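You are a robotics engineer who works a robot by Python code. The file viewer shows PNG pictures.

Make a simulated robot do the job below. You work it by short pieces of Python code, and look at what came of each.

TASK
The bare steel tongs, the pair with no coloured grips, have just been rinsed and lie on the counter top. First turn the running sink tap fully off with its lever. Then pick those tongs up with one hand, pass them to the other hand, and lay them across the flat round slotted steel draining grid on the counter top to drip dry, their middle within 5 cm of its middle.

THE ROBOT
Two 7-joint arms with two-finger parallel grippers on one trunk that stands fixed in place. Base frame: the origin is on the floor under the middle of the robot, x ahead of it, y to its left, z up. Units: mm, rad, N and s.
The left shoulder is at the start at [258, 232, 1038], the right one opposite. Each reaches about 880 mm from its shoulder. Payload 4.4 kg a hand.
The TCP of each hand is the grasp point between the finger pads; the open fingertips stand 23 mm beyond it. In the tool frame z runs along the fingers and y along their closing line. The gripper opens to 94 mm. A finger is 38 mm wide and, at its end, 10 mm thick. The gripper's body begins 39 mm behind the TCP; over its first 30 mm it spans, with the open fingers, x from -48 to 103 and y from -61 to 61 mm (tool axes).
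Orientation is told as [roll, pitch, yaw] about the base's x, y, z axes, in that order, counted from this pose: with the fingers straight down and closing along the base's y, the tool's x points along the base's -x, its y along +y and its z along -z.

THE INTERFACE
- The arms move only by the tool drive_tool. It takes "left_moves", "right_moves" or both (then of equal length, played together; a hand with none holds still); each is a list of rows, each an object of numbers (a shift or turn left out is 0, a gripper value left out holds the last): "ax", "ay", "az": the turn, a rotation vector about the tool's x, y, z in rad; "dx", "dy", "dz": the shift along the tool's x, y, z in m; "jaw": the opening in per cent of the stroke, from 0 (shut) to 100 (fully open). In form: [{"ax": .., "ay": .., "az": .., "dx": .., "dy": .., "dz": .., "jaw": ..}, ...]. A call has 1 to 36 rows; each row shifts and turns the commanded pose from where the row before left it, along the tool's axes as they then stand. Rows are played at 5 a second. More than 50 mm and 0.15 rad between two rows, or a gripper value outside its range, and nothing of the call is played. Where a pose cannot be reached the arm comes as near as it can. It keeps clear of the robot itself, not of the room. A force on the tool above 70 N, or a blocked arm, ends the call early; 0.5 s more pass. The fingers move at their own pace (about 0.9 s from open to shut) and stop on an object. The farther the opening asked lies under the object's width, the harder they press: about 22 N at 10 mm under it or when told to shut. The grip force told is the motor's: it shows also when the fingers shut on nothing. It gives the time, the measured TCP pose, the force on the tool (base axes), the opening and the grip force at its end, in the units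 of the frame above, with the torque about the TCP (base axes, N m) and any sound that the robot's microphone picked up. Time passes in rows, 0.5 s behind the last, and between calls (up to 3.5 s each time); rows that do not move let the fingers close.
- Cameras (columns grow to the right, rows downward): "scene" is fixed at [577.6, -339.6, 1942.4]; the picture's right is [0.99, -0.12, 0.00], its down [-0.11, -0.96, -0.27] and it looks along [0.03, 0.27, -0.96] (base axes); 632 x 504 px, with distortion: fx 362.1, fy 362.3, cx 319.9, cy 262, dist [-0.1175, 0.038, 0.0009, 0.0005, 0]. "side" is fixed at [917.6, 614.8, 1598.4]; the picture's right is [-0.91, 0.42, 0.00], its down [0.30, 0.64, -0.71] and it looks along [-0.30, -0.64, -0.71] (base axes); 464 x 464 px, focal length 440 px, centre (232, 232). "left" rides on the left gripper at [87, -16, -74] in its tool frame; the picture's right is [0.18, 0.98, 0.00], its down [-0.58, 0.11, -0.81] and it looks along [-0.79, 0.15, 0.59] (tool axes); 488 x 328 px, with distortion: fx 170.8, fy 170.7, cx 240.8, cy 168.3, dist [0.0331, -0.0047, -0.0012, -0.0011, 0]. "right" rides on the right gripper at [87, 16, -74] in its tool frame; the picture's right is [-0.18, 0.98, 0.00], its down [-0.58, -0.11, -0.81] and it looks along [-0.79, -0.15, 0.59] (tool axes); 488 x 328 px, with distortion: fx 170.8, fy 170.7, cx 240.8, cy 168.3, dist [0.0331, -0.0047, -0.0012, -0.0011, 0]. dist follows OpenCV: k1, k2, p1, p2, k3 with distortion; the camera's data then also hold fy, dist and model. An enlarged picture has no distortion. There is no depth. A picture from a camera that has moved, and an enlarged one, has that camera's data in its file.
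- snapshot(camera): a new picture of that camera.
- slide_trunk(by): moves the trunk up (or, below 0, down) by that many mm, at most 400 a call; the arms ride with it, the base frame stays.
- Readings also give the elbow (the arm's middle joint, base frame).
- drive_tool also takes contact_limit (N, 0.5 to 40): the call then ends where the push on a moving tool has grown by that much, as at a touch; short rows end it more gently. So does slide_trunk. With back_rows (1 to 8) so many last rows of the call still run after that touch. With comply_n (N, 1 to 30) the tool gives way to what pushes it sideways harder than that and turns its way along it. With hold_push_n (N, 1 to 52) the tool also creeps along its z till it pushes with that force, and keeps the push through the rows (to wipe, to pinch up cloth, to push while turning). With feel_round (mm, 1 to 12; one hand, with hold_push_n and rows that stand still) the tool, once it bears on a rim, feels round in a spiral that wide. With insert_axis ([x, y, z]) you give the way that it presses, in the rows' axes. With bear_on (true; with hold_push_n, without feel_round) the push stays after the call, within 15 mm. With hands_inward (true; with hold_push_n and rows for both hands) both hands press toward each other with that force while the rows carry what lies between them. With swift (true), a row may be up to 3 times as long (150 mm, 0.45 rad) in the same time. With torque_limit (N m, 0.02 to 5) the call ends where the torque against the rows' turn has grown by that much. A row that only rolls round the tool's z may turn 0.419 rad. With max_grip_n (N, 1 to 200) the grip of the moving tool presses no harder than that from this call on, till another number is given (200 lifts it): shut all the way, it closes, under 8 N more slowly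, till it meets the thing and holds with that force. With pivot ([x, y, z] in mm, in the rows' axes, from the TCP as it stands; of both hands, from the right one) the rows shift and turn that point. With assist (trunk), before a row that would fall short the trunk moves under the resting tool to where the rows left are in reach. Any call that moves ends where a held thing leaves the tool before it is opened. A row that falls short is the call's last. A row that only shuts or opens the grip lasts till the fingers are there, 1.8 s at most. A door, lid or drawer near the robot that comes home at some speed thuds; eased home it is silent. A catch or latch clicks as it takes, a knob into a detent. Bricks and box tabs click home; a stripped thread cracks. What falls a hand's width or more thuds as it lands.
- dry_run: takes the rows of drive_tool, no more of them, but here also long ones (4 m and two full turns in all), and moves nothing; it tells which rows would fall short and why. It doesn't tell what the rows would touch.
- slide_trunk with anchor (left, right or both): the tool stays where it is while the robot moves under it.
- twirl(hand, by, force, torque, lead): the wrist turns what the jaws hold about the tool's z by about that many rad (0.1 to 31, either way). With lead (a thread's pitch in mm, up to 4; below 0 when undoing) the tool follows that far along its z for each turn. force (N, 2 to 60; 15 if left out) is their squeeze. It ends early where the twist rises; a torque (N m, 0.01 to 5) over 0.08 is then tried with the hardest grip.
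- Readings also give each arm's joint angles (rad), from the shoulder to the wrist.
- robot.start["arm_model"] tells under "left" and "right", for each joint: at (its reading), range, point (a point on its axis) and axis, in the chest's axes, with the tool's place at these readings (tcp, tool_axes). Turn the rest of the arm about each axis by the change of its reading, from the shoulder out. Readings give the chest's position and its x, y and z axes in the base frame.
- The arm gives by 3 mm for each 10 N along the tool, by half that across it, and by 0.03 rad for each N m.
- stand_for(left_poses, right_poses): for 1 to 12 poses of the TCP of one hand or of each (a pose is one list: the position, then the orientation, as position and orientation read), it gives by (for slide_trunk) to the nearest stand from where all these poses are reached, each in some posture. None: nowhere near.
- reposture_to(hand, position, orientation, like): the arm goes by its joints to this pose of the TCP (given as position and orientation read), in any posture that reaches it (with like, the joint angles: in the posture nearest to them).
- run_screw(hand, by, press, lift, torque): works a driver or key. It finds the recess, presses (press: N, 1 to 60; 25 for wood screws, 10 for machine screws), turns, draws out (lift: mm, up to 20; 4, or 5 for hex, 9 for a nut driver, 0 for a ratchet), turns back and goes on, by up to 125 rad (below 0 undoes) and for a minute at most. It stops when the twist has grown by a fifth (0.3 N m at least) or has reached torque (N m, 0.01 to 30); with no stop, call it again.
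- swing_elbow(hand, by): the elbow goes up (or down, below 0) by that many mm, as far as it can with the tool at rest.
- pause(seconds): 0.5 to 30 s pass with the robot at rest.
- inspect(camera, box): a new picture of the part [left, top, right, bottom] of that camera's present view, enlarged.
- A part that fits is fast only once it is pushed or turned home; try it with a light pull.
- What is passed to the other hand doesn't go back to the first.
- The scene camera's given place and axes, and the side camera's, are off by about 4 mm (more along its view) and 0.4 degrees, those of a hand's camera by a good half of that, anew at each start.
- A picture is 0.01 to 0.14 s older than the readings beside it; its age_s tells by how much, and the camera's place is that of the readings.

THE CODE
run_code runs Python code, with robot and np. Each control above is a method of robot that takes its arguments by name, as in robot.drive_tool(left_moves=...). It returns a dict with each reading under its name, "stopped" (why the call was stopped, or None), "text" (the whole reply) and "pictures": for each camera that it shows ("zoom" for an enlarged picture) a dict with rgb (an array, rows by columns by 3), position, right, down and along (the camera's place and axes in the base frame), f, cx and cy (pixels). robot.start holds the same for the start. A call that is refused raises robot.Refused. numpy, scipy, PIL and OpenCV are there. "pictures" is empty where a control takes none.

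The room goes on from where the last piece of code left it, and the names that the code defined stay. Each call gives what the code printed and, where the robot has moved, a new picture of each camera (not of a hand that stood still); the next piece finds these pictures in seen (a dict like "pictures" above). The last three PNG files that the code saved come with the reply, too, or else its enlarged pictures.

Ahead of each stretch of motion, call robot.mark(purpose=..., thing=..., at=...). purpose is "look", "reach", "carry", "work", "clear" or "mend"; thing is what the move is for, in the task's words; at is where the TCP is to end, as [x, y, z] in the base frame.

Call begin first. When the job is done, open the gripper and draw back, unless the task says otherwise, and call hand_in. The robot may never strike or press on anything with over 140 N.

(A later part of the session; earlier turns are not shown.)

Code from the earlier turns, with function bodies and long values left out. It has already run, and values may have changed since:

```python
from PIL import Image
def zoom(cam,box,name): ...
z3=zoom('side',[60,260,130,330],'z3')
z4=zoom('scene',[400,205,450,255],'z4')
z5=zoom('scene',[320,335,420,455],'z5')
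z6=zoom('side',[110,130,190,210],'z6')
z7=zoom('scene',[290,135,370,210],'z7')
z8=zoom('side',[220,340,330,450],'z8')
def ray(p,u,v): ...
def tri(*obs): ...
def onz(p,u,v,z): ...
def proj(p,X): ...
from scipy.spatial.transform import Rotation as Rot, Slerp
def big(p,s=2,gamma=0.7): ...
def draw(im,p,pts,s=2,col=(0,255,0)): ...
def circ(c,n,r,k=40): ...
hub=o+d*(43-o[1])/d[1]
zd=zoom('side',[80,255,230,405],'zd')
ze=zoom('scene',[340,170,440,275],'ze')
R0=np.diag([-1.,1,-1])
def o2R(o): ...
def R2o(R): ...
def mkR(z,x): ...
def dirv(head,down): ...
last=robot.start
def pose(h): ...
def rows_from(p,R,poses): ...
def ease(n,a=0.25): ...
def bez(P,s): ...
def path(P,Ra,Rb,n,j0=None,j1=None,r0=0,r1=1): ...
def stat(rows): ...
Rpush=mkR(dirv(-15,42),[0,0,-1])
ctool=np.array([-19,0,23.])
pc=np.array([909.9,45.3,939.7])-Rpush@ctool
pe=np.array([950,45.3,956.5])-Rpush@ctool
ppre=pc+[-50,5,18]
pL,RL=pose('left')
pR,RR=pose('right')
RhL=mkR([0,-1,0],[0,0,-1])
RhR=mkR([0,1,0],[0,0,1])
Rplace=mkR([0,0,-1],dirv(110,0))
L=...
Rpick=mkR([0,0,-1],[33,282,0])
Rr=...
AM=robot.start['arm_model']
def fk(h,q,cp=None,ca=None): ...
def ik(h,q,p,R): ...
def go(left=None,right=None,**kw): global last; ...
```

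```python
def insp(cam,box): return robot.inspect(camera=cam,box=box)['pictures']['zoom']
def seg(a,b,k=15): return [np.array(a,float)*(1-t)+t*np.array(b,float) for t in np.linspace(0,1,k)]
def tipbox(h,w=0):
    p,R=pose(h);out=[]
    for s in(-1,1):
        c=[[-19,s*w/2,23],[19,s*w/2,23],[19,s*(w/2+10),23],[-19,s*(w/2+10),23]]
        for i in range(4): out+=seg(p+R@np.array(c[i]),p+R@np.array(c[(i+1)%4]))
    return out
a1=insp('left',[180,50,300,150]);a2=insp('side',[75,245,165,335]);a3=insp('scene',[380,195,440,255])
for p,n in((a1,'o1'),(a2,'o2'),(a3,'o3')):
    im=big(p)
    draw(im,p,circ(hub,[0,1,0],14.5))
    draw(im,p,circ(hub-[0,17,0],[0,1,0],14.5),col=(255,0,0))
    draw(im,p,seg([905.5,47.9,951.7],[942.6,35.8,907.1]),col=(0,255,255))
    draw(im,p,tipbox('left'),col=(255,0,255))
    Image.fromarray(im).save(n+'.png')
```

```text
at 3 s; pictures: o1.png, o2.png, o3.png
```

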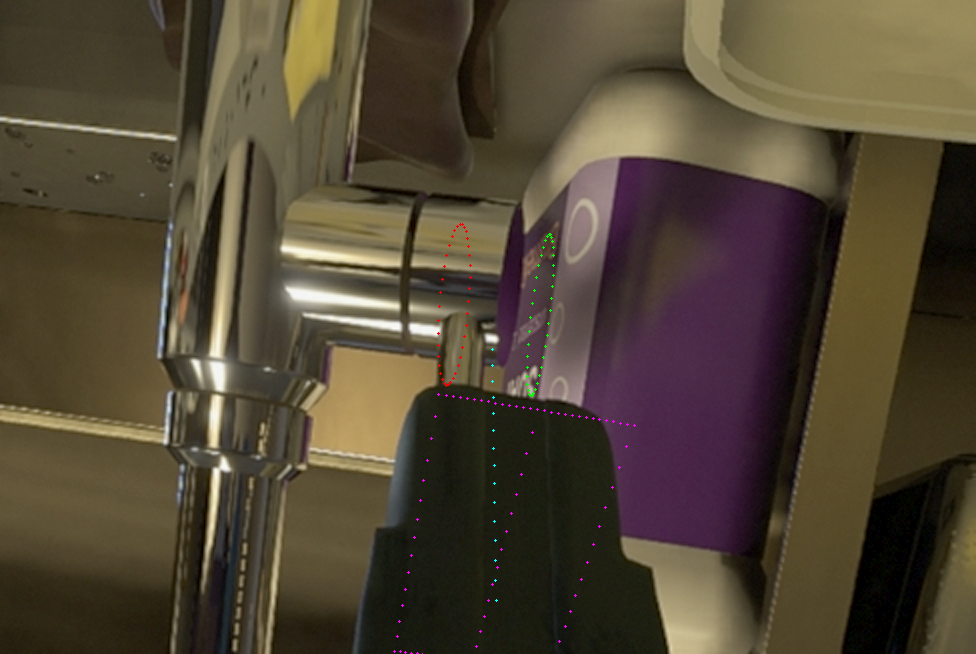

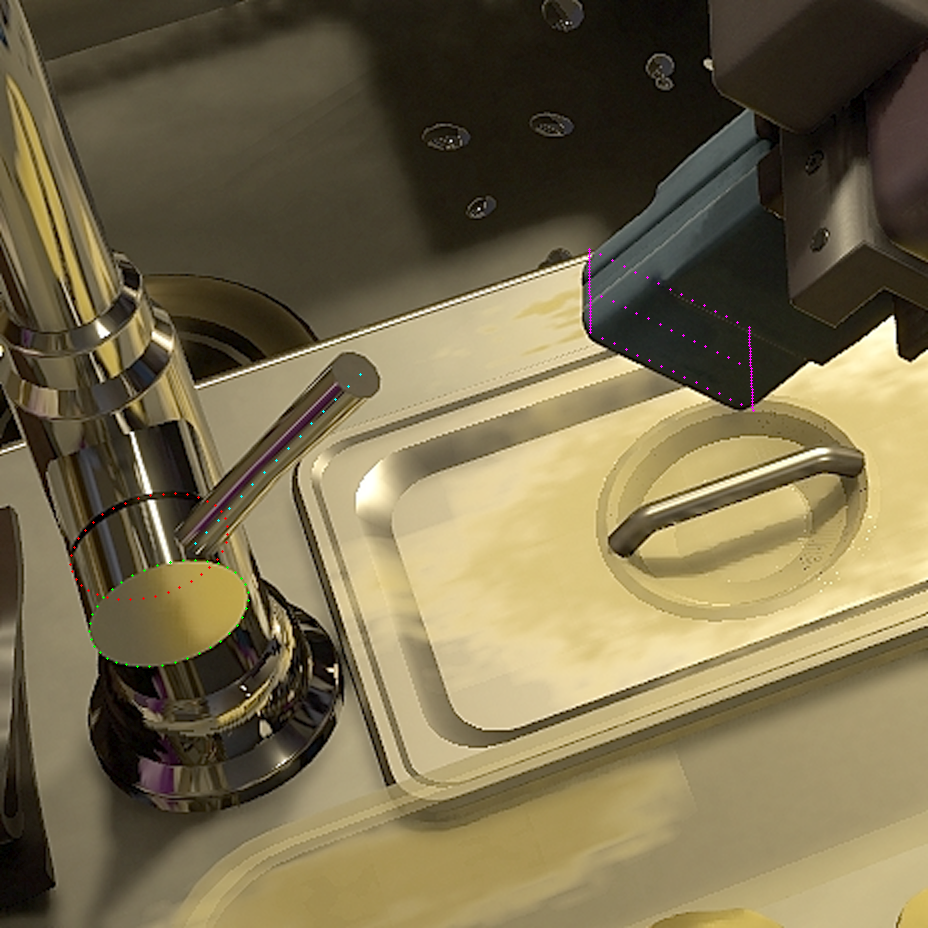

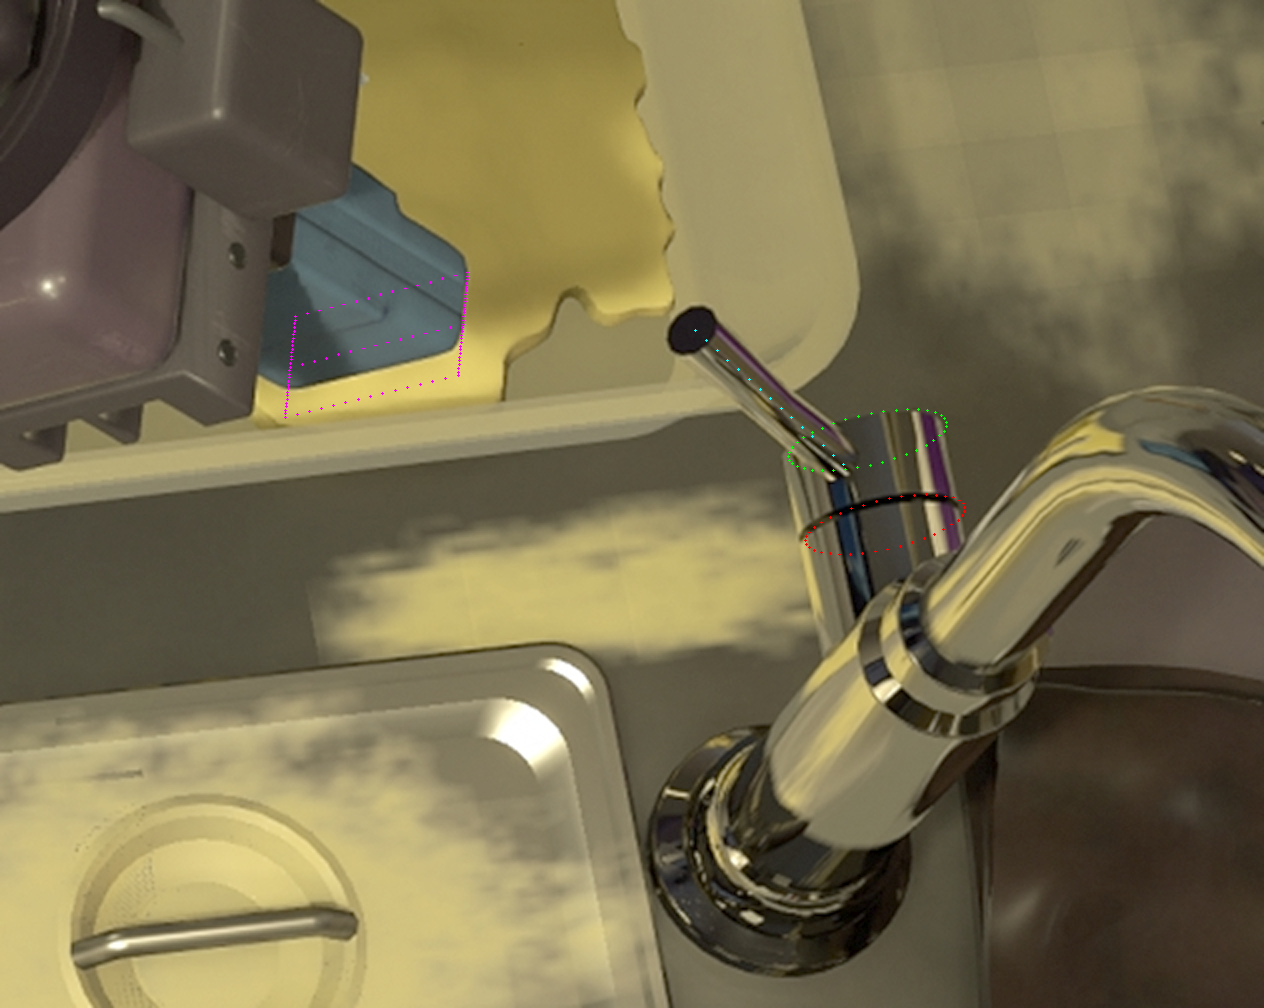

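```python
off={'scene':np.array([-1,-12.5])/a3['f'],'side':np.array([-3.5,0])/a2['f']}
def cor(p,c):
    q=dict(p);q['cx']=p['cx']+off[c][0]*p['f'];q['cy']=p['cy']+off[c][1]*p['f'];return q
S=lambda p:cor(p,'scene');D=lambda p:cor(p,'side')
print('lever tip',tri((S(z4),199,98),(D(z3),328,141)))
print('lever root',tri((S(z4),290,178),(D(z3),224,250)))
print('collar',tri((S(z4),362,282),(D(z3),152,120)))
a1c=dict(a1);a1c['position']=a1['position']+pose('left')[1]@np.array([0,2.5,0])
print('hub end',tri((a1c,255,141),(D(z3),208,295)))
print('root',tri((a1c,230,158),(D(z3),224,250)))
print('tongs hinge',tri((S(z5),295,452),(D(z6),165,64)))
print('tongs tip1 (near robot)',tri((S(z5),262,42),(D(z6),301,388)))
print('tongs tip2',tri((S(z5),301,42),(D(z6),238,402)))
print('sink corner',tri((S(z5),368,320),(D(z6),84,204)))
print('tray corner',tri((S(z7),459,335),(D(z8),14,151)))
for a,b in (((177,209),(376,175)),((189,316),(306,59)),((422,183),(112,297)),((437,290),(51,171))): print('grid',tri((S(z7),*a),(D(z8),*b)))
```

```text
lever tip (array([905.156,  44.687, 947.932]), [0.2, 0.2])
lever root (array([942.463,  32.489, 902.974]), [0.8, 0.8])
collar (array([950.982,  -9.535, 920.79 ]), [1.1, 1.1])
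hub end (array([949.923,  38.973, 893.418]), [0.1, 0.1])
root (array([941.74 ,  31.82 , 902.099]), [0.2, 0.2])
tongs hinge (array([ 680.547, -592.318,  816.97 ]), [0.3, 0.3])
tongs tip1 (near robot) (array([ 699.158, -308.369,  810.202]), [0.5, 0.5])
tongs tip2 (array([ 729.138, -311.918,  809.567]), [0.4, 0.4])
sink corner (array([ 750.051, -515.957,  795.292]), [0.0, 0.0])
tray corner (array([759.16 , 238.077, 798.501]), [0.0, 0.0])
grid (array([618.477, 323.009, 810.574]), [0.7, 0.7])
grid (array([617.587, 259.649, 810.262]), [0.4, 0.4])
grid (array([750.604, 322.699, 811.514]), [0.5, 0.5])
grid (array([749.887, 259.464, 810.107]), [0.4, 0.4])
at 3 s; pictures: none, as the robot has not moved
```

```python
def lev(th,r=58,back=0):
    t=np.radians(th);n=np.array([np.cos(t),0,np.sin(t)])
    return np.array([950.3-r*np.sin(t),42.5,893.8+r*np.cos(t)])-(4.5+back)*n-Rpush@ctool
p,R=pose('left')
W=[(x,Rpush) for x in bez([p,lev(40)+[-22,1,-2],lev(40)],[.2,.4,.6,.8,1])]
W+=[(lev(t),Rpush) for t in list(np.arange(36,3,-4))+list(np.arange(2.5,-9,-1.25))]
robot.mark(purpose='work',thing='sink tap lever',at=[float(x) for x in lev(0)])
r=go(left=W,contact_limit=12)
print(lev(0))
b1=zoom('side',[10,170,170,330],'o1');b2=zoom('scene',[380,195,500,345],'o2')
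```

```text
L (24, np.float64(10.9), np.float64(0.004))
time_s: 9.4
left_position: [915.1, 49.9, 951.6]
left_orientation: [0.006, -0.834, -0.265]
left_contact_force: [-3.6, 1.1, -0.1]
left_ft_torque: [0.01, 0.06, 0.01]
left_width: 0.0
left_gripper_force: 15.3
left_joint angles: [2.328, 0.976, -1.417, 1.541, 0.99, -1.023, 1.031]
left_elbow: [610.5, 372.5, 1069.0]
right_position: [415.0, -196.1, 1180.9]
right_orientation: [0.001, 0.0, -0.002]
right_contact_force: [-0.2, -0.6, 0.4]
right_ft_torque: [-0.01, 0.01, 0.03]
right_width: 94.5
right_gripper_force: 0.1
right_joint angles: [2.59, 1.367, -0.571, 2.316, -0.503, 2.011, -1.223]
right_elbow: [503.7, -484.4, 1170.8]
left joints allow a turn about the tool's z of: [4.363, -3.142]
trunk travel left (down, up): [-38.0, 350.0]
chest position: [209.9, 0.4, 1028.0]
chest axes: [[0.7202, -0.0001, -0.6938], [0.0, 1.0, -0.0001], [0.6938, 0.0001, 0.7202]]
stopped in row 22 (left hand): the force on the tool changed by as much as was asked; the commanded pose now lies on the row's line, as far along as the tool got
[917.01   50.214 953.07 ]
o1 (464, 464, 3) {'position': array([ 917.6,  614.8, 1598.4]), 'right': array([-0.906,  0.422,  0.   ]), 'down': array([ 0.298,  0.639, -0.709]), 'along': array([-0.299, -0.642, -0.706]), 'f': 1277.1, 'cx': 643.8, 'cy': 179.8, 'age_s': 0.028}
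o2 (504, 632, 3) {'position': array([ 577.6, -339.6, 1942.4]), 'right': array([ 0.993, -0.117,  0.   ]), 'down': array([-0.113, -0.957, -0.268]), 'along': array([ 0.032,  0.266, -0.963]), 'f': 1178.3, 'cx': -85.0, 'cy': 225.3, 'age_s': 0.037}
at 9 s; pictures: scene, left, side, o1.png, o2.png
```

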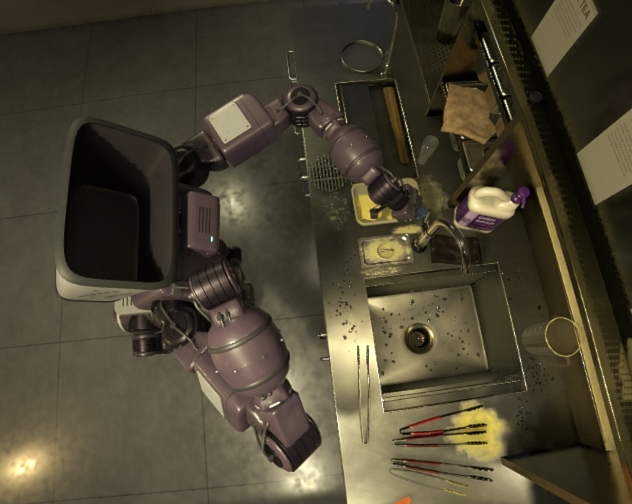

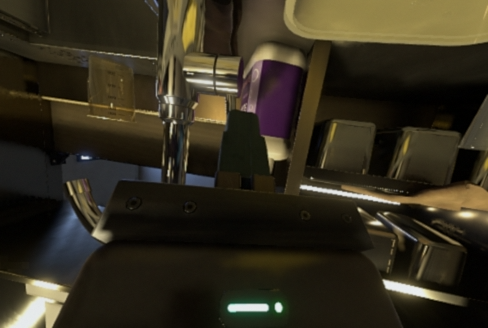

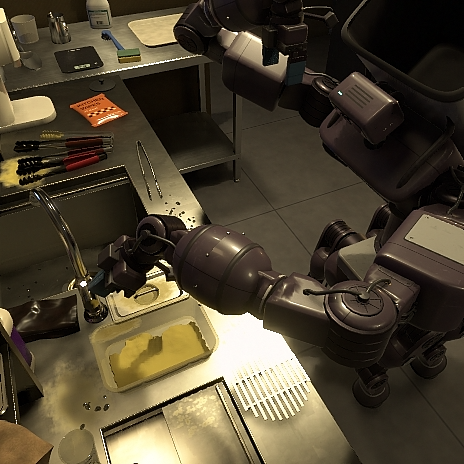

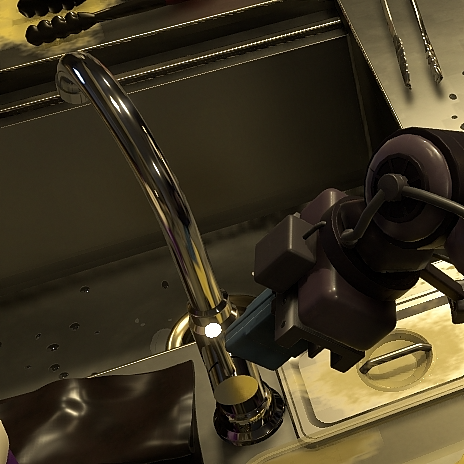

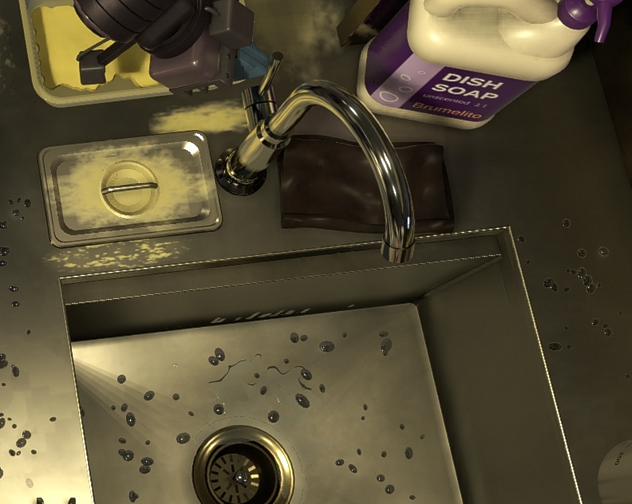

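```python
print('lever tip now',tri((S(b2),277,58),(D(b1),213,330)))
Hg=np.array([680.5,-592.3,808]);Tp=np.array([714.1,-310.1,808]);u=(Tp-Hg)/np.linalg.norm(Tp-Hg);mid=(Hg+Tp)/2
Rpick=mkR([0,0,-1],u);g=mid-33*u;g[2]=824
print(mid,g)
Rplace=mkR([0,0,-1],dirv(70,0));pplace=np.array([684,291,840.])-27*dirv(70,0)
def sim(h,q,W):
    Q=[np.array(q)];E=0
    for w in W:
        q,e,pts=ik(h,q,w[0],w[1]);Q.append(q);E=max(E,e)
    return np.array(Q),E
def ik(h,q,p,R):
    q=np.array(q,float);rg=np.array(AM[h]['range'])
    for it in range(30):
        x,Rx,pts,axs=fk(h,q)
        e=np.r_[(p-x)/1000,0.3*Rot.from_matrix(R@Rx.T).as_rotvec()]
        if np.linalg.norm(e)<3e-4: break
        J=np.array([np.r_[np.cross(a,x-pp)/1000,0.3*a] for a,pp in zip(axs,pts)]).T
        dq=J.T@np.linalg.solve(J@J.T+1e-4*np.eye(6),e)
        q=np.clip(q+dq*min(1,0.15/max(1e-9,abs(dq).max())),rg[:,0],rg[:,1])
    return q,np.linalg.norm(e),pts
pL,RL=pose('left');pR,RR=pose('right')
qg=sim('right',last['right_joint angles'],path([pR,g+[0,0,120],g],RR,Rpick,10))[0][-1]
res=[]
for H in ([640,-80,1020],[640,-150,1060],[640,-50,1080]):
  for hd in (-105,-90,-70):
    for dn in (0,15,30):
        zl=dirv(hd,dn);Rl=mkR(zl,[0,0,-1]);Rr_=mkR(-zl,[0,0,1]);H=np.array(H,float)
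        pl=H+Rr_@np.array([60,0,30])
        QL,EL=sim('left',last['left_joint angles'],path([pL,pL+[-80,0,0],pl-150*zl,pl],RL,Rl,8,r1=.8)+path([pl,pl-100*zl,pplace+[0,0,120],pplace],Rl,Rplace,8,r0=.1,r1=.85))
        QR,ER=sim('right',qg,path([g,g+[0,0,150],H],Rpick,Rr_,8,r0=.1))
        print(H,hd,dn,'L',round(abs(np.diff(QL,axis=0)).sum(),1),QL[8].round(2),round(QL[:,5].max(),2),'R',round(abs(np.diff(QR,axis=0)).sum(),1),QR[-1].round(2),round(max(EL,ER),4))
```

```text
lever tip now (array([950.099,  43.39 , 962.806]), [0.3, 0.3])
[ 697.3 -451.2  808. ] [ 693.398 -483.969  824.   ]
[ 640.  -80. 1020.] -105 0 L 11.3 [ 1.88  0.97 -0.75  1.96  2.44 -0.63 -0.85] -0.4 R 4.4 [ 1.68  1.52 -0.84  2.33 -0.35  0.07 -1.21] 0.0001
[ 640.  -80. 1020.] -105 15 L 9.9 [ 2.12  1.02 -0.94  1.93  2.33 -0.71 -0.66] -0.56 R 7.1 [ 1.36  1.32 -0.55  2.31  0.6   0.11 -2.32] 0.0003
[ 640.  -80. 1020.] -105 30 L 8.9 [ 2.3   0.99 -1.06  1.89  2.2  -0.87 -0.49] -0.72 R 8.0 [ 1.42  1.31 -0.74  2.28  1.2   0.45 -3.  ] 0.0015
[ 640.  -80. 1020.] -90 0 L 12.4 [ 2.03  1.14 -0.98  2.13  2.14 -0.23 -0.49] -0.18 R 4.2 [ 1.68  1.46 -0.82  2.2  -0.17  0.42 -1.41] 0.0002
[ 640.  -80. 1020.] -90 15 L 10.1 [ 2.3   1.15 -1.17  2.08  2.01 -0.4  -0.23] -0.4 R 5.5 [ 1.54  1.38 -0.76  2.19  0.34  0.45 -1.97] 0.0003
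[ 640.  -80. 1020.] -90 30 L 8.7 [ 2.41  1.06 -1.18  2.01  1.92 -0.68 -0.08] -0.68 R 6.2 [ 1.5   1.31 -0.8   2.17  0.72  0.61 -2.4 ] 0.0002
[ 640.  -80. 1020.] -70 0 L 14.7 [ 2.1   1.15 -1.05  2.32  0.41 -0.46  1.25] 1.16 R 3.7 [ 1.73  1.34 -0.83  2.01 -0.17  0.86 -1.41] 0.211
[ 640.  -80. 1020.] -70 15 L 9.8 [ 2.34  1.15 -1.19  2.24  0.95 -0.54  0.92] -0.39 R 4.3 [ 1.64  1.29 -0.82  2.01  0.12  0.85 -1.68] 0.0003
[ 640.  -80. 1020.] -70 30 L 8.4 [ 2.5   1.07 -1.26  2.13  1.36 -0.72  0.65] -0.7 R 4.9 [ 1.57  1.23 -0.82  2.01  0.38  0.9  -1.93] 0.0002
[ 640. -150. 1060.] -105 0 L 11.1 [ 2.05  0.82 -0.82  1.85  2.31 -0.58 -0.7 ] -0.37 R 5.2 [ 1.81  1.79 -0.96  2.31  0.43  0.31 -1.85] 0.0002
[ 640. -150. 1060.] -105 15 L 9.9 [ 2.25  0.85 -0.97  1.8   2.22 -0.71 -0.53] -0.58 R 6.5 [ 1.85  1.76 -1.13  2.32  1.08  0.51 -2.58] 0.0003
[ 640. -150. 1060.] -105 30 L 9.1 [ 2.41  0.8  -1.06  1.72  2.14 -0.9  -0.4 ] -0.76 R 7.0 [ 1.86  1.69 -1.24  2.3   1.27  0.78 -2.85] 0.0001
[ 640. -150. 1060.] -90 0 L 12.1 [ 2.32  1.01 -1.19  2.03  1.92 -0.12 -0.17] -0.12 R 4.2 [ 1.77  1.71 -0.91  2.17  0.17  0.62 -1.62] 0.0002
[ 640. -150. 1060.] -90 15 L 10.0 [ 2.42  0.96 -1.19  1.95  1.86 -0.42 -0.02] -0.42 R 5.0 [ 1.72  1.68 -0.96  2.18  0.6   0.69 -2.08] 0.0001
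[ 640. -150. 1060.] -90 30 L 8.8 [ 2.5   0.87 -1.17  1.84  1.87 -0.73  0.01] -0.73 R 5.6 [ 1.7   1.61 -1.03  2.18  0.89  0.85 -2.39] 0.0003
[ 640. -150. 1060.] -70 0 L 14.1 [ 2.26  0.96 -1.09  2.19  0.47 -0.57  1.25] 1.18 R 3.6 [ 1.77  1.55 -0.85  1.99  0.02  1.02 -1.48] 0.2627
[ 640. -150. 1060.] -70 15 L 9.2 [ 2.46  0.95 -1.19  2.1   0.97 -0.63  0.95] -0.53 R 4.2 [ 1.7   1.52 -0.88  2.01  0.3   1.02 -1.72] 0.0002
[ 640. -150. 1060.] -70 30 L 8.3 [ 2.58  0.88 -1.24  1.96  1.37 -0.79  0.68] -0.78 R 4.6 [ 1.65  1.47 -0.9   2.02  0.56  1.07 -1.95] 0.0002
[ 640.  -50. 1080.] -105 0 L 11.3 [ 1.97  1.05 -0.71  1.95  2.53 -0.67 -0.79] -0.42 R 5.2 [ 2.17  1.53 -1.21  2.33 -0.94 -0.02 -0.45] 0.0002
[ 640.  -50. 1080.] -105 15 L 10.0 [ 2.19  1.09 -0.88  1.9   2.42 -0.8  -0.63] -0.59 R 5.9 [ 1.59  1.3  -0.61  2.32  0.02 -0.04 -1.62] 0.0003
[ 640.  -50. 1080.] -105 30 L 9.2 [ 2.37  1.05 -1.    1.85  2.3  -0.97 -0.49] -0.75 R 8.5 [ 1.38  1.02 -0.41  2.29  0.92  0.03 -2.73] 0.0003
[ 640.  -50. 1080.] -90 0 L 12.2 [ 2.1   1.22 -0.91  2.12  2.3  -0.31 -0.51] -0.24 R 3.9 [ 1.84  1.39 -0.81  2.19 -0.41  0.38 -1.04] 0.0003
[ 640.  -50. 1080.] -90 15 L 10.1 [ 2.33  1.21 -1.06  2.05  2.16 -0.52 -0.28] -0.51 R 5.2 [ 1.66  1.3  -0.68  2.19  0.09  0.32 -1.62] 0.0002
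[ 640.  -50. 1080.] -90 30 L 8.8 [ 2.46  1.12 -1.09  1.97  2.06 -0.8  -0.14] -0.75 R 6.4 [ 1.54  1.18 -0.63  2.18  0.57  0.38 -2.19] 0.0002
[ 640.  -50. 1080.] -70 0 L 14.1 [ 2.24  1.28 -1.03  2.31  0.69 -0.39  1.15] 1.2 R 3.6 [ 1.84  1.26 -0.77  2.   -0.26  0.81 -1.2 ] 0.2756
[ 640.  -50. 1080.] -70 15 L 9.9 [ 2.5   1.26 -1.21  2.22  1.26 -0.5   0.75] -0.41 R 4.3 [ 1.73  1.22 -0.75  2.01  0.04  0.75 -1.49] 0.0003
[ 640.  -50. 1080.] -70 30 L 8.4 [ 2.57  1.16 -1.2   2.09  1.59 -0.77  0.5 ] -0.77 R 5.0 [ 1.65  1.15 -0.73  2.02  0.33  0.75 -1.79] 0.0003
at 9 s; pictures: none, as the robot has not moved
```

```python
H=np.array([640,-100,1030.]);zl=dirv(-80,25);RhL=mkR(zl,[0,0,-1]);RhR=mkR(-zl,[0,0,1])
plh=H+RhR@np.array([60,0,30]);plw=plh-110*zl
gpre=g+[0,0,60]
WL=path([pL,pL+[-110,5,5],plw],RL,RhL,20,0,70,r0=.1)
WR=path([pR,gpre+[-15,15,130],gpre],RR,Rpick,20,100,70,r1=.9)
print(plh,plw)
ext_R=[(g,Rpick,70)]+path([g,g+[0,0,150],H],Rpick,RhR,8,20,20,r0=.1)+[(H,RhR,20)]*2
ext_L=[(plw,RhL,70)]*9+[((plw+plh)/2,RhL,70),(plh,RhL,70)]
t=robot.dry_run(left_moves=rows_from(pL,RL,WL+ext_L),right_moves=rows_from(pR,RR,WR+ext_R))['text'];print(t)
if t.strip().startswith('every row'):
    robot.mark(purpose='reach',thing='bare steel tongs',at=[float(x) for x in gpre])
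    r=go(left=WL,right=WR)
```

```text
[ 639.682  -98.196 1097.057] [ 622.37    -0.016 1143.545]
every row is in reach
L (20, np.float64(22.6), np.float64(0.081))
R (20, np.float64(32.0), np.float64(0.117))
time_s: 13.8
left_position: [622.5, -0.0, 1145.0]
left_orientation: [0.011, -1.135, -1.403]
left_contact_force: [-0.1, 0.0, 0.9]
left_ft_torque: [0.03, 0.02, 0.04]
left_width: 66.0
left_gripper_force: 0.1
left_joint angles: [2.436, 1.326, -1.08, 2.175, 1.885, -0.661, 0.129]
left_elbow: [533.2, 470.6, 1127.4]
right_position: [695.7, -484.4, 883.9]
right_orientation: [-0.001, 0.0, -1.687]
right_contact_force: [-0.1, 0.3, -0.4]
right_ft_torque: [-0.04, 0.0, 0.03]
right_width: 65.2
right_gripper_force: 0.1
right_joint angles: [1.758, 1.869, -1.075, 1.782, -1.384, 1.419, -1.054]
right_elbow: [364.6, -589.6, 1092.2]
left joints allow a turn about the tool's z of: [3.142, -3.142]
right joints allow a turn about the tool's z of: [4.014, -1.92]
trunk travel left (down, up): [-38.0, 350.0]
chest position: [211.5, -0.3, 1027.8]
chest axes: [[0.7181, -0.0001, -0.696], [0.0, 1.0, -0.0001], [0.696, 0.0001, 0.7181]]
at 14 s; pictures: scene, right, left, side
```

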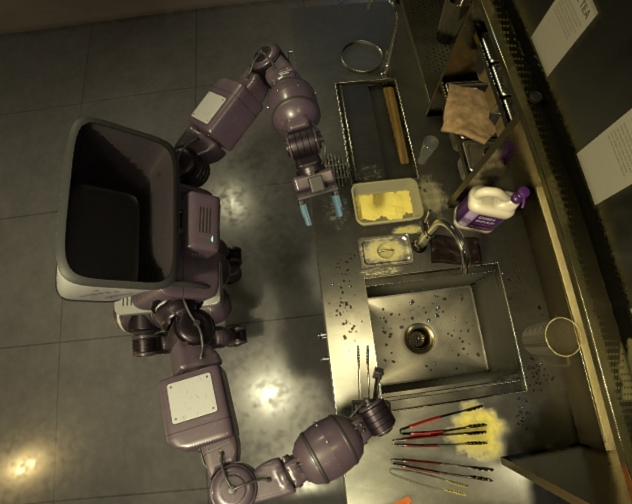

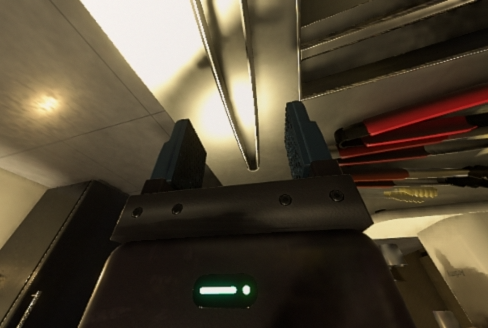

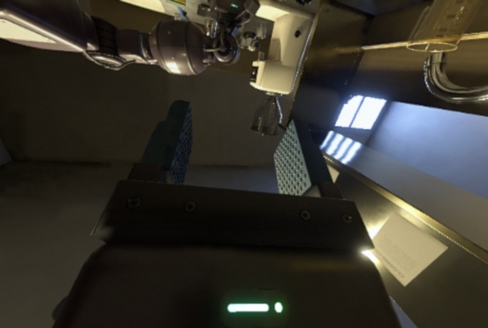

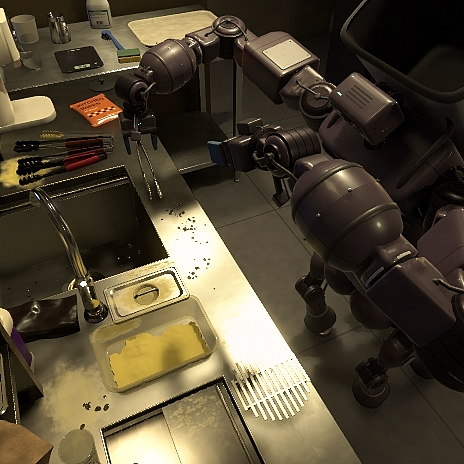

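```python
c1=insp('right',[150,0,350,190]);c2=insp('side',[105,115,195,205]);c3=insp('right',[225,130,285,180])
for p,n in((c1,'o1'),(D(c2),'o2'),(c3,'o3')):
    im=big(p,gamma=1.0 if n!='o2' else .7)
    draw(im,p,seg(Hg+[0,0,8],Tp+[0,0,8],60),col=(0,200,0))
    draw(im,p,[[750.05,-515.96,795.3]],col=(255,0,0))
    draw(im,p,tipbox('right',65.2),col=(255,0,255))
    Image.fromarray(im).save(n+'.png')
```

```text
at 14 s; pictures: o1.png, o2.png, o3.png
```

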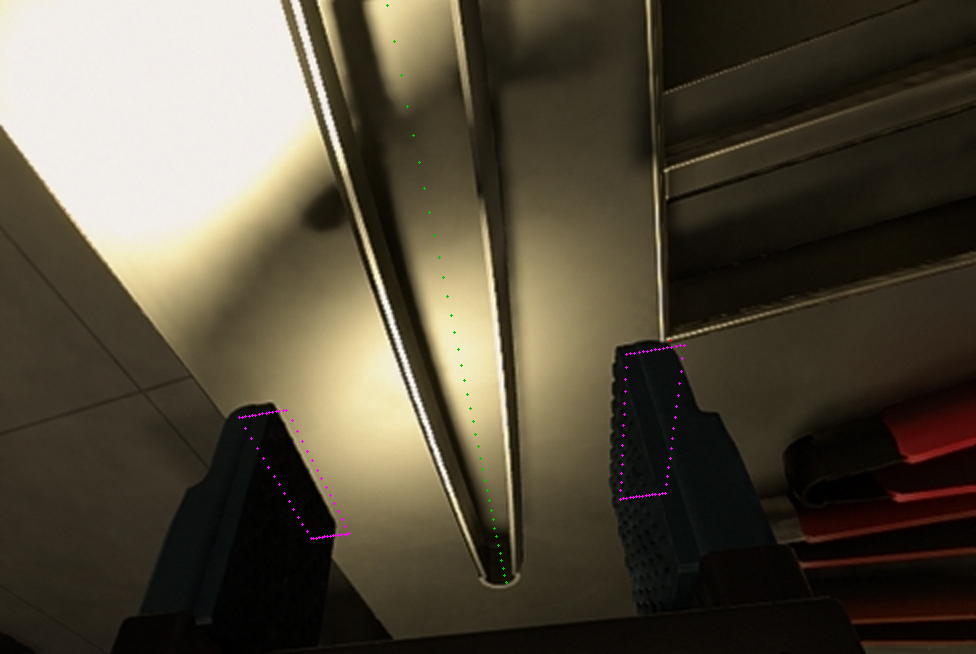

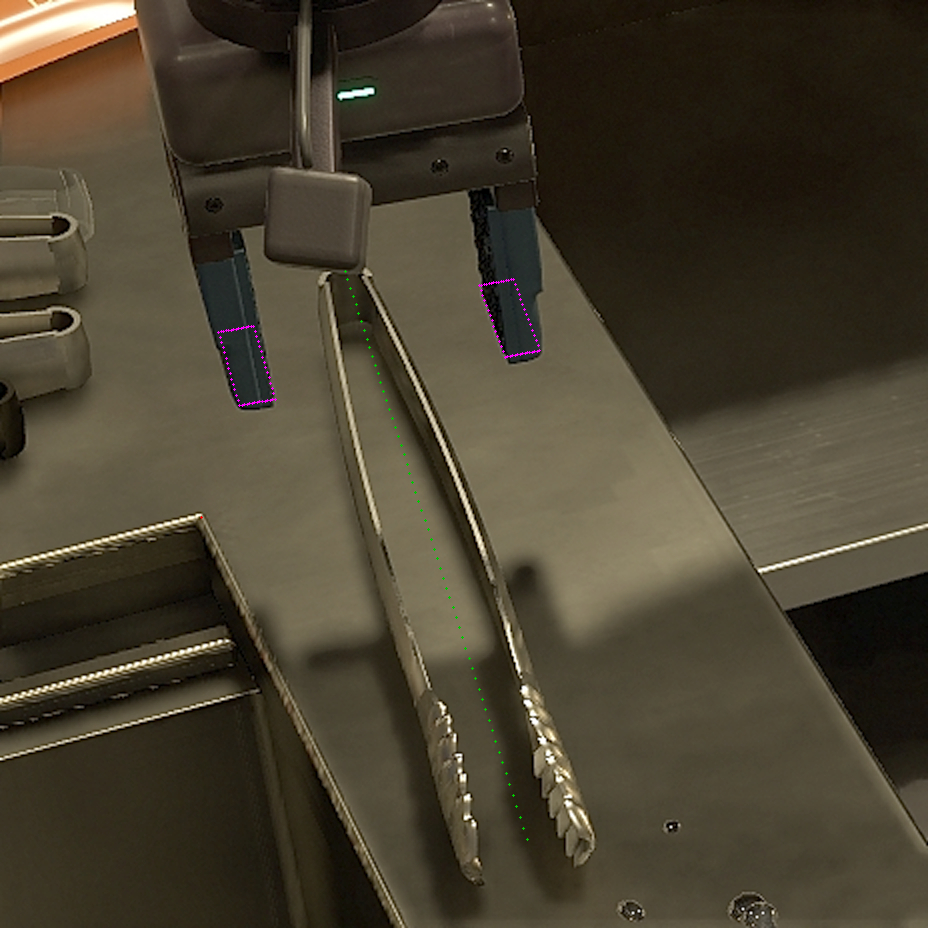

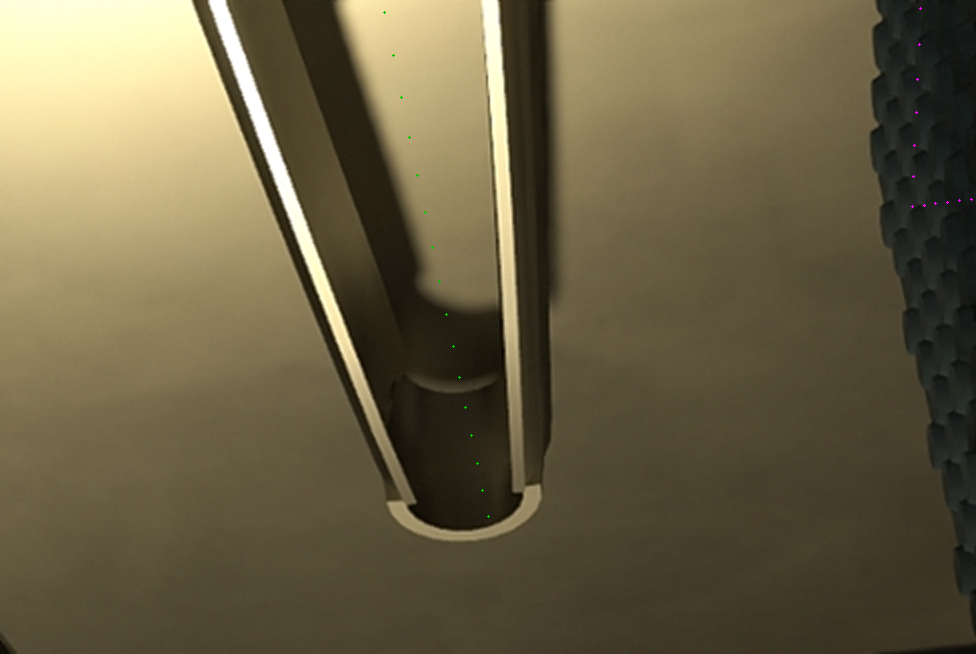

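```python
p,R=pose('right');g[2]=823.5
robot.mark(purpose='reach',thing='bare steel tongs',at=[float(x) for x in g])
W=path([p,g],R,Rpick,7,70,55)+[(g,Rpick,55),(g,Rpick,0)]
r=go(right=W)
zoom('right',[130,0,330,190],'o1');zoom('side',[105,120,195,210],'o2')
```

```text
R (9, np.float64(10.6), np.float64(0.0))
time_s: 16.2
left_position: [622.6, -0.1, 1144.7]
left_orientation: [0.009, -1.135, -1.401]
left_contact_force: [-1.0, 0.0, 0.6]
left_mean force: [-0.02, 0.27, 0.05]
left_ft_torque: [-0.01, -0.01, 0.04]
left_width: 66.0
left_gripper_force: 0.0
left_joint angles: [2.435, 1.326, -1.08, 2.175, 1.885, -0.66, 0.129]
left_elbow: [533.2, 470.6, 1127.4]
right_position: [691.8, -483.8, 824.5]
right_orientation: [-0.001, 0.002, -1.687]
right_contact_force: [0.1, -0.1, 0.4]
right_mean force: [-0.06, -0.31, 0.01]
right_ft_torque: [0.03, 0.01, 0.01]
right_width: 22.0
right_gripper_force: 22.0
right_joint angles: [1.663, 1.836, -1.117, 1.787, -1.431, 1.288, -1.042]
right_elbow: [374.0, -587.7, 1076.1]
right joints allow a turn about the tool's z of: [4.014, -1.92]
trunk travel left (down, up): [-38.0, 350.0]
chest position: [211.6, -0.4, 1027.7]
chest axes: [[0.718, 0.0, -0.6961], [0.0, 1.0, 0.0], [0.6961, 0.0, 0.718]]
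o1 (327, 488, 3) {'position': array([ 717. , -400.9,  897.9]), 'right': array([ 0.954, -0.3  ,  0.   ]), 'down': array([-0.178, -0.565,  0.805]), 'along': array([-0.241, -0.768, -0.593]), 'f': 302.0, 'cx': 262.1, 'cy': 289.0, 'age_s': 0.033}
o2 (464, 464, 3) {'position': array([ 917.6,  614.8, 1598.4]), 'right': array([-0.906,  0.422,  0.   ]), 'down': array([ 0.298,  0.639, -0.709]), 'along': array([-0.299, -0.642, -0.706]), 'f': 2270.4, 'cx': 654.8, 'cy': 577.4, 'age_s': 0.022}
at 16 s; pictures: scene, right, side, o1.png, o2.png
```

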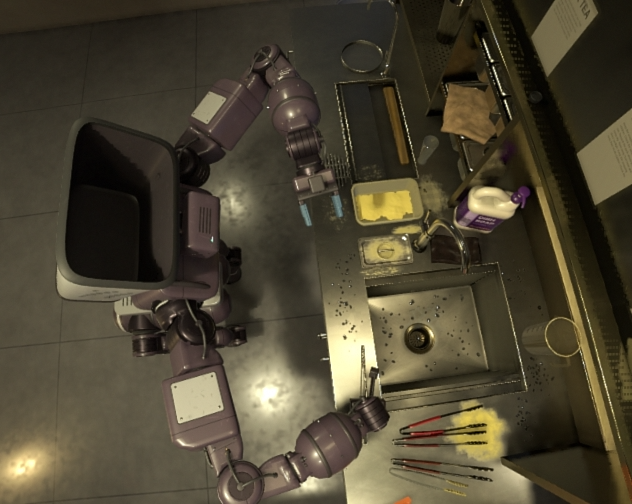

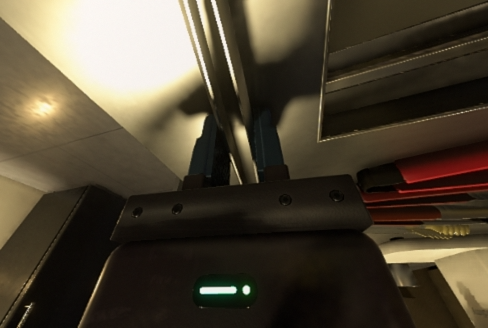

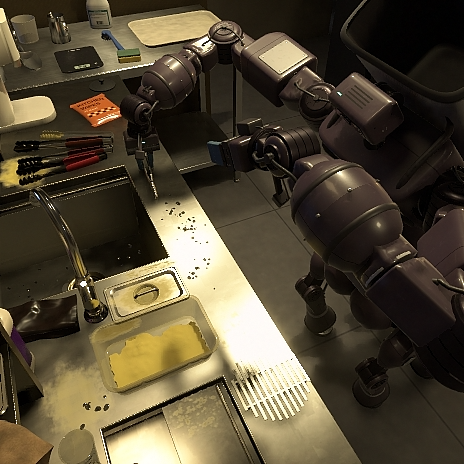

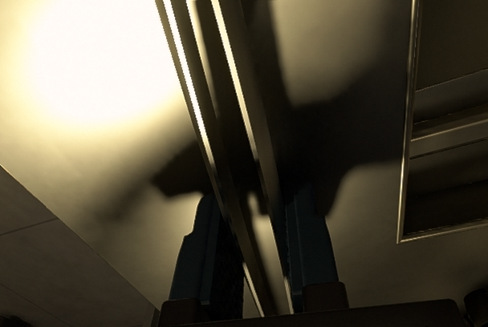

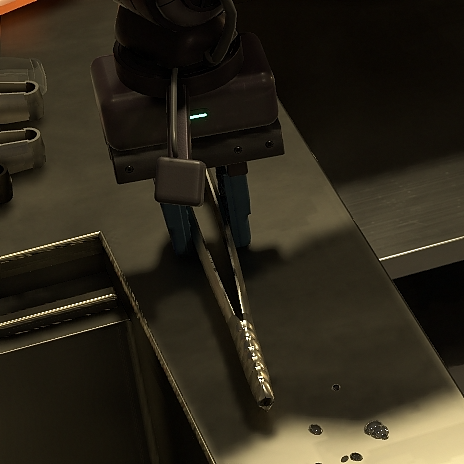

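```python
p,R=pose('right')
W=path([p,p+[0,0,170],H+70*zl,H],R,RhR,23,r0=.08)
pL,RL=pose('left')
T=np.array([[x,0,z] for x in np.linspace(-109,175,15) for z in (6,28)])
print('lowest',[round((w[0]+T@w[1].T)[:,2].min()) for w in W])
dm=[round(np.linalg.norm(w[0]+T@w[1].T-pL,axis=1).min()) for w in W];print('to left',dm)
assert min(dm)>100
robot.mark(purpose='carry',thing='bare steel tongs',at=[float(x) for x in H])
r=go(right=W)
d1=zoom('side',[150,60,290,230],'o1');d2=zoom('scene',[290,190,380,290],'o2');d3=zoom('left',[150,0,330,190],'o3')
```

```text
lowest [801, 810, 824, 837, 846, 854, 860, 864, 867, 870, 872, 874, 878, 881, 886, 892, 900, 906, 913, 920, 926, 931, 934]
to left [455, 448, 437, 417, 385, 350, 319, 291, 263, 239, 220, 204, 192, 184, 178, 174, 166, 155, 142, 131, 122, 116, 113]
R (23, np.float64(25.7), np.float64(0.12))
time_s: 21.3
left_position: [621.0, -0.2, 1144.4]
left_orientation: [0.009, -1.135, -1.401]
left_contact_force: [-0.7, 0.0, 0.9]
left_ft_torque: [-0.02, 0.01, 0.04]
left_width: 66.0
left_gripper_force: 0.0
left_joint angles: [2.435, 1.326, -1.08, 2.176, 1.883, -0.66, 0.133]
left_elbow: [533.2, 470.6, 1127.4]
right_position: [640.5, -99.6, 1027.8]
right_orientation: [3.133, 1.137, 1.732]
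right_contact_force: [-0.4, 0.0, -2.0]
right_ft_torque: [-0.05, 0.0, 0.03]
right_width: 22.0
right_gripper_force: 22.0
right_joint angles: [1.651, 1.41, -0.935, 2.103, 0.555, 0.784, -2.122]
right_elbow: [480.2, -538.3, 978.4]
right joints allow a turn about the tool's z of: [5.585, -2.443]
trunk travel left (down, up): [-38.0, 350.0]
chest position: [211.4, -0.4, 1027.9]
chest axes: [[0.7185, 0.0001, -0.6955], [0.0, 1.0, 0.0001], [0.6955, 0.0, 0.7185]]
o1 (464, 464, 3) {'position': array([ 917.6,  614.8, 1598.4]), 'right': array([-0.906,  0.422,  0.   ]), 'down': array([ 0.298,  0.639, -0.709]), 'along': array([-0.299, -0.642, -0.706]), 'f': 1202.0, 'cx': 264.8, 'cy': 469.5, 'age_s': 0.037}
o2 (504, 632, 3) {'position': array([ 577.6, -339.6, 1942.4]), 'right': array([ 0.993, -0.117,  0.   ]), 'down': array([-0.113, -0.957, -0.268]), 'along': array([ 0.032,  0.266, -0.963]), 'f': 1813.7, 'cx': 239.8, 'cy': 363.4, 'age_s': 0.047}
o3 (327, 488, 3) {'position': array([ 586.4,   97.4, 1098.3]), 'right': array([ 0.954,  0.252, -0.163]), 'down': array([0.017, 0.496, 0.868]), 'along': array([ 0.299, -0.831,  0.469]), 'f': 302.0, 'cx': 245.0, 'cy': 289.0, 'age_s': 0.036}
at 21 s; pictures: scene, right, side, o1.png, o2.png, o3.png
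```

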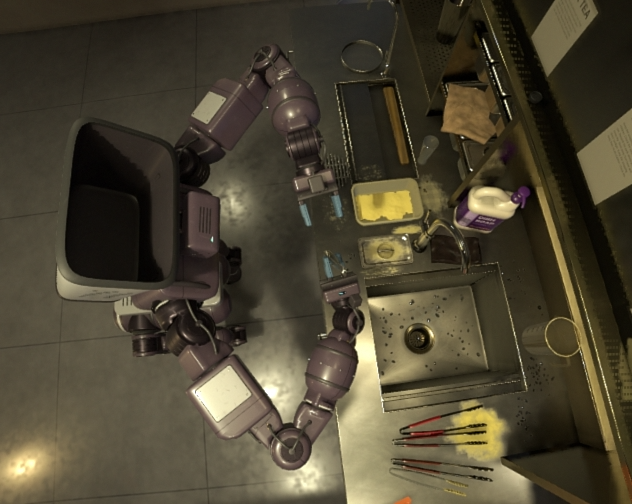

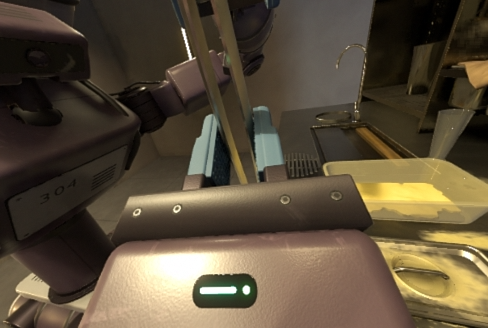

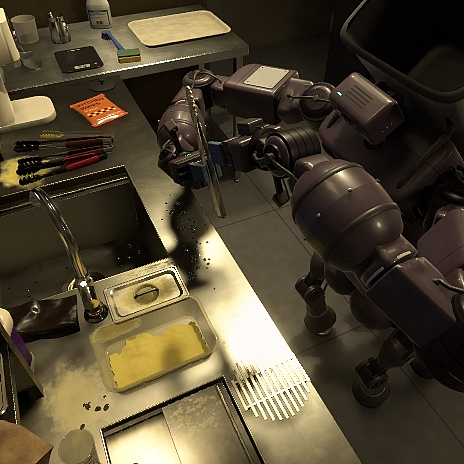

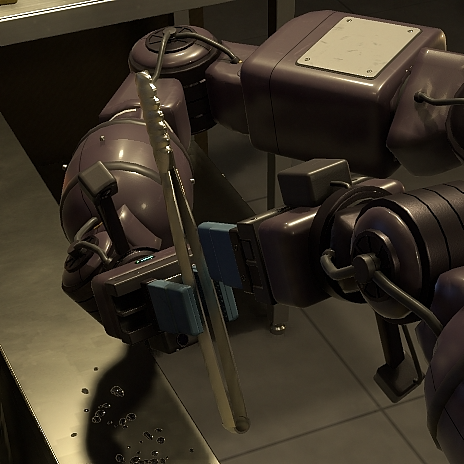

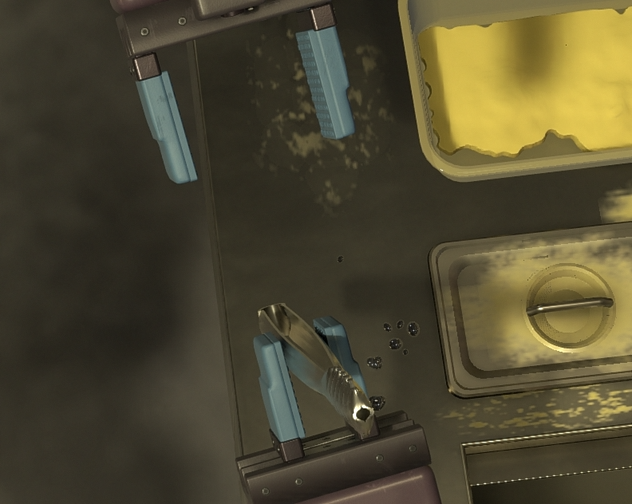

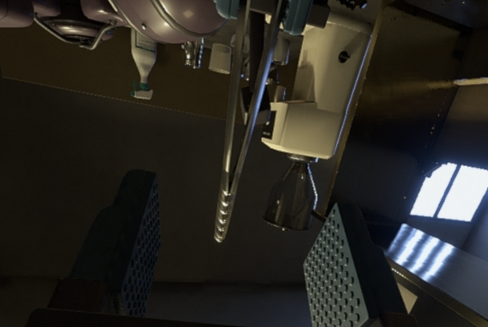

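```python
pR,RR=pose('right')
tip=tri((D(d1),141,75),(S(d2),363,414));print(tip,RR.T@(tip[0]-pR))
e1=insp('side',[170,80,250,225]);e2=insp('scene',[315,240,360,285])
box=[]
for y in(-11,11):
    for z in (8,26): box+=seg(pR+RR@np.array([-102,y*.7,z]),pR+RR@np.array([10,y,z]),25)+seg(pR+RR@np.array([10,y,z]),pR+RR@np.array([80,y*.8,z]),15)
for p,n in((D(e1),'o1'),(S(e2),'o2')):
    im=big(p,s=3 if n=='o1' else 2)
    draw(im,p,box+[pR+RR@np.array([175,0,17])],s=3 if n=='o1' else 2)
    draw(im,p,tipbox('right',22)+tipbox('left',66),col=(255,0,255),s=3 if n=='o1' else 2)
    Image.fromarray(im).save(n+'.png')
```

```text
(array([ 652.147, -162.836, 1187.525]), [0.3, 0.3]) [171.951   1.422   8.792]
at 21 s; pictures: o1.png, o2.png
```

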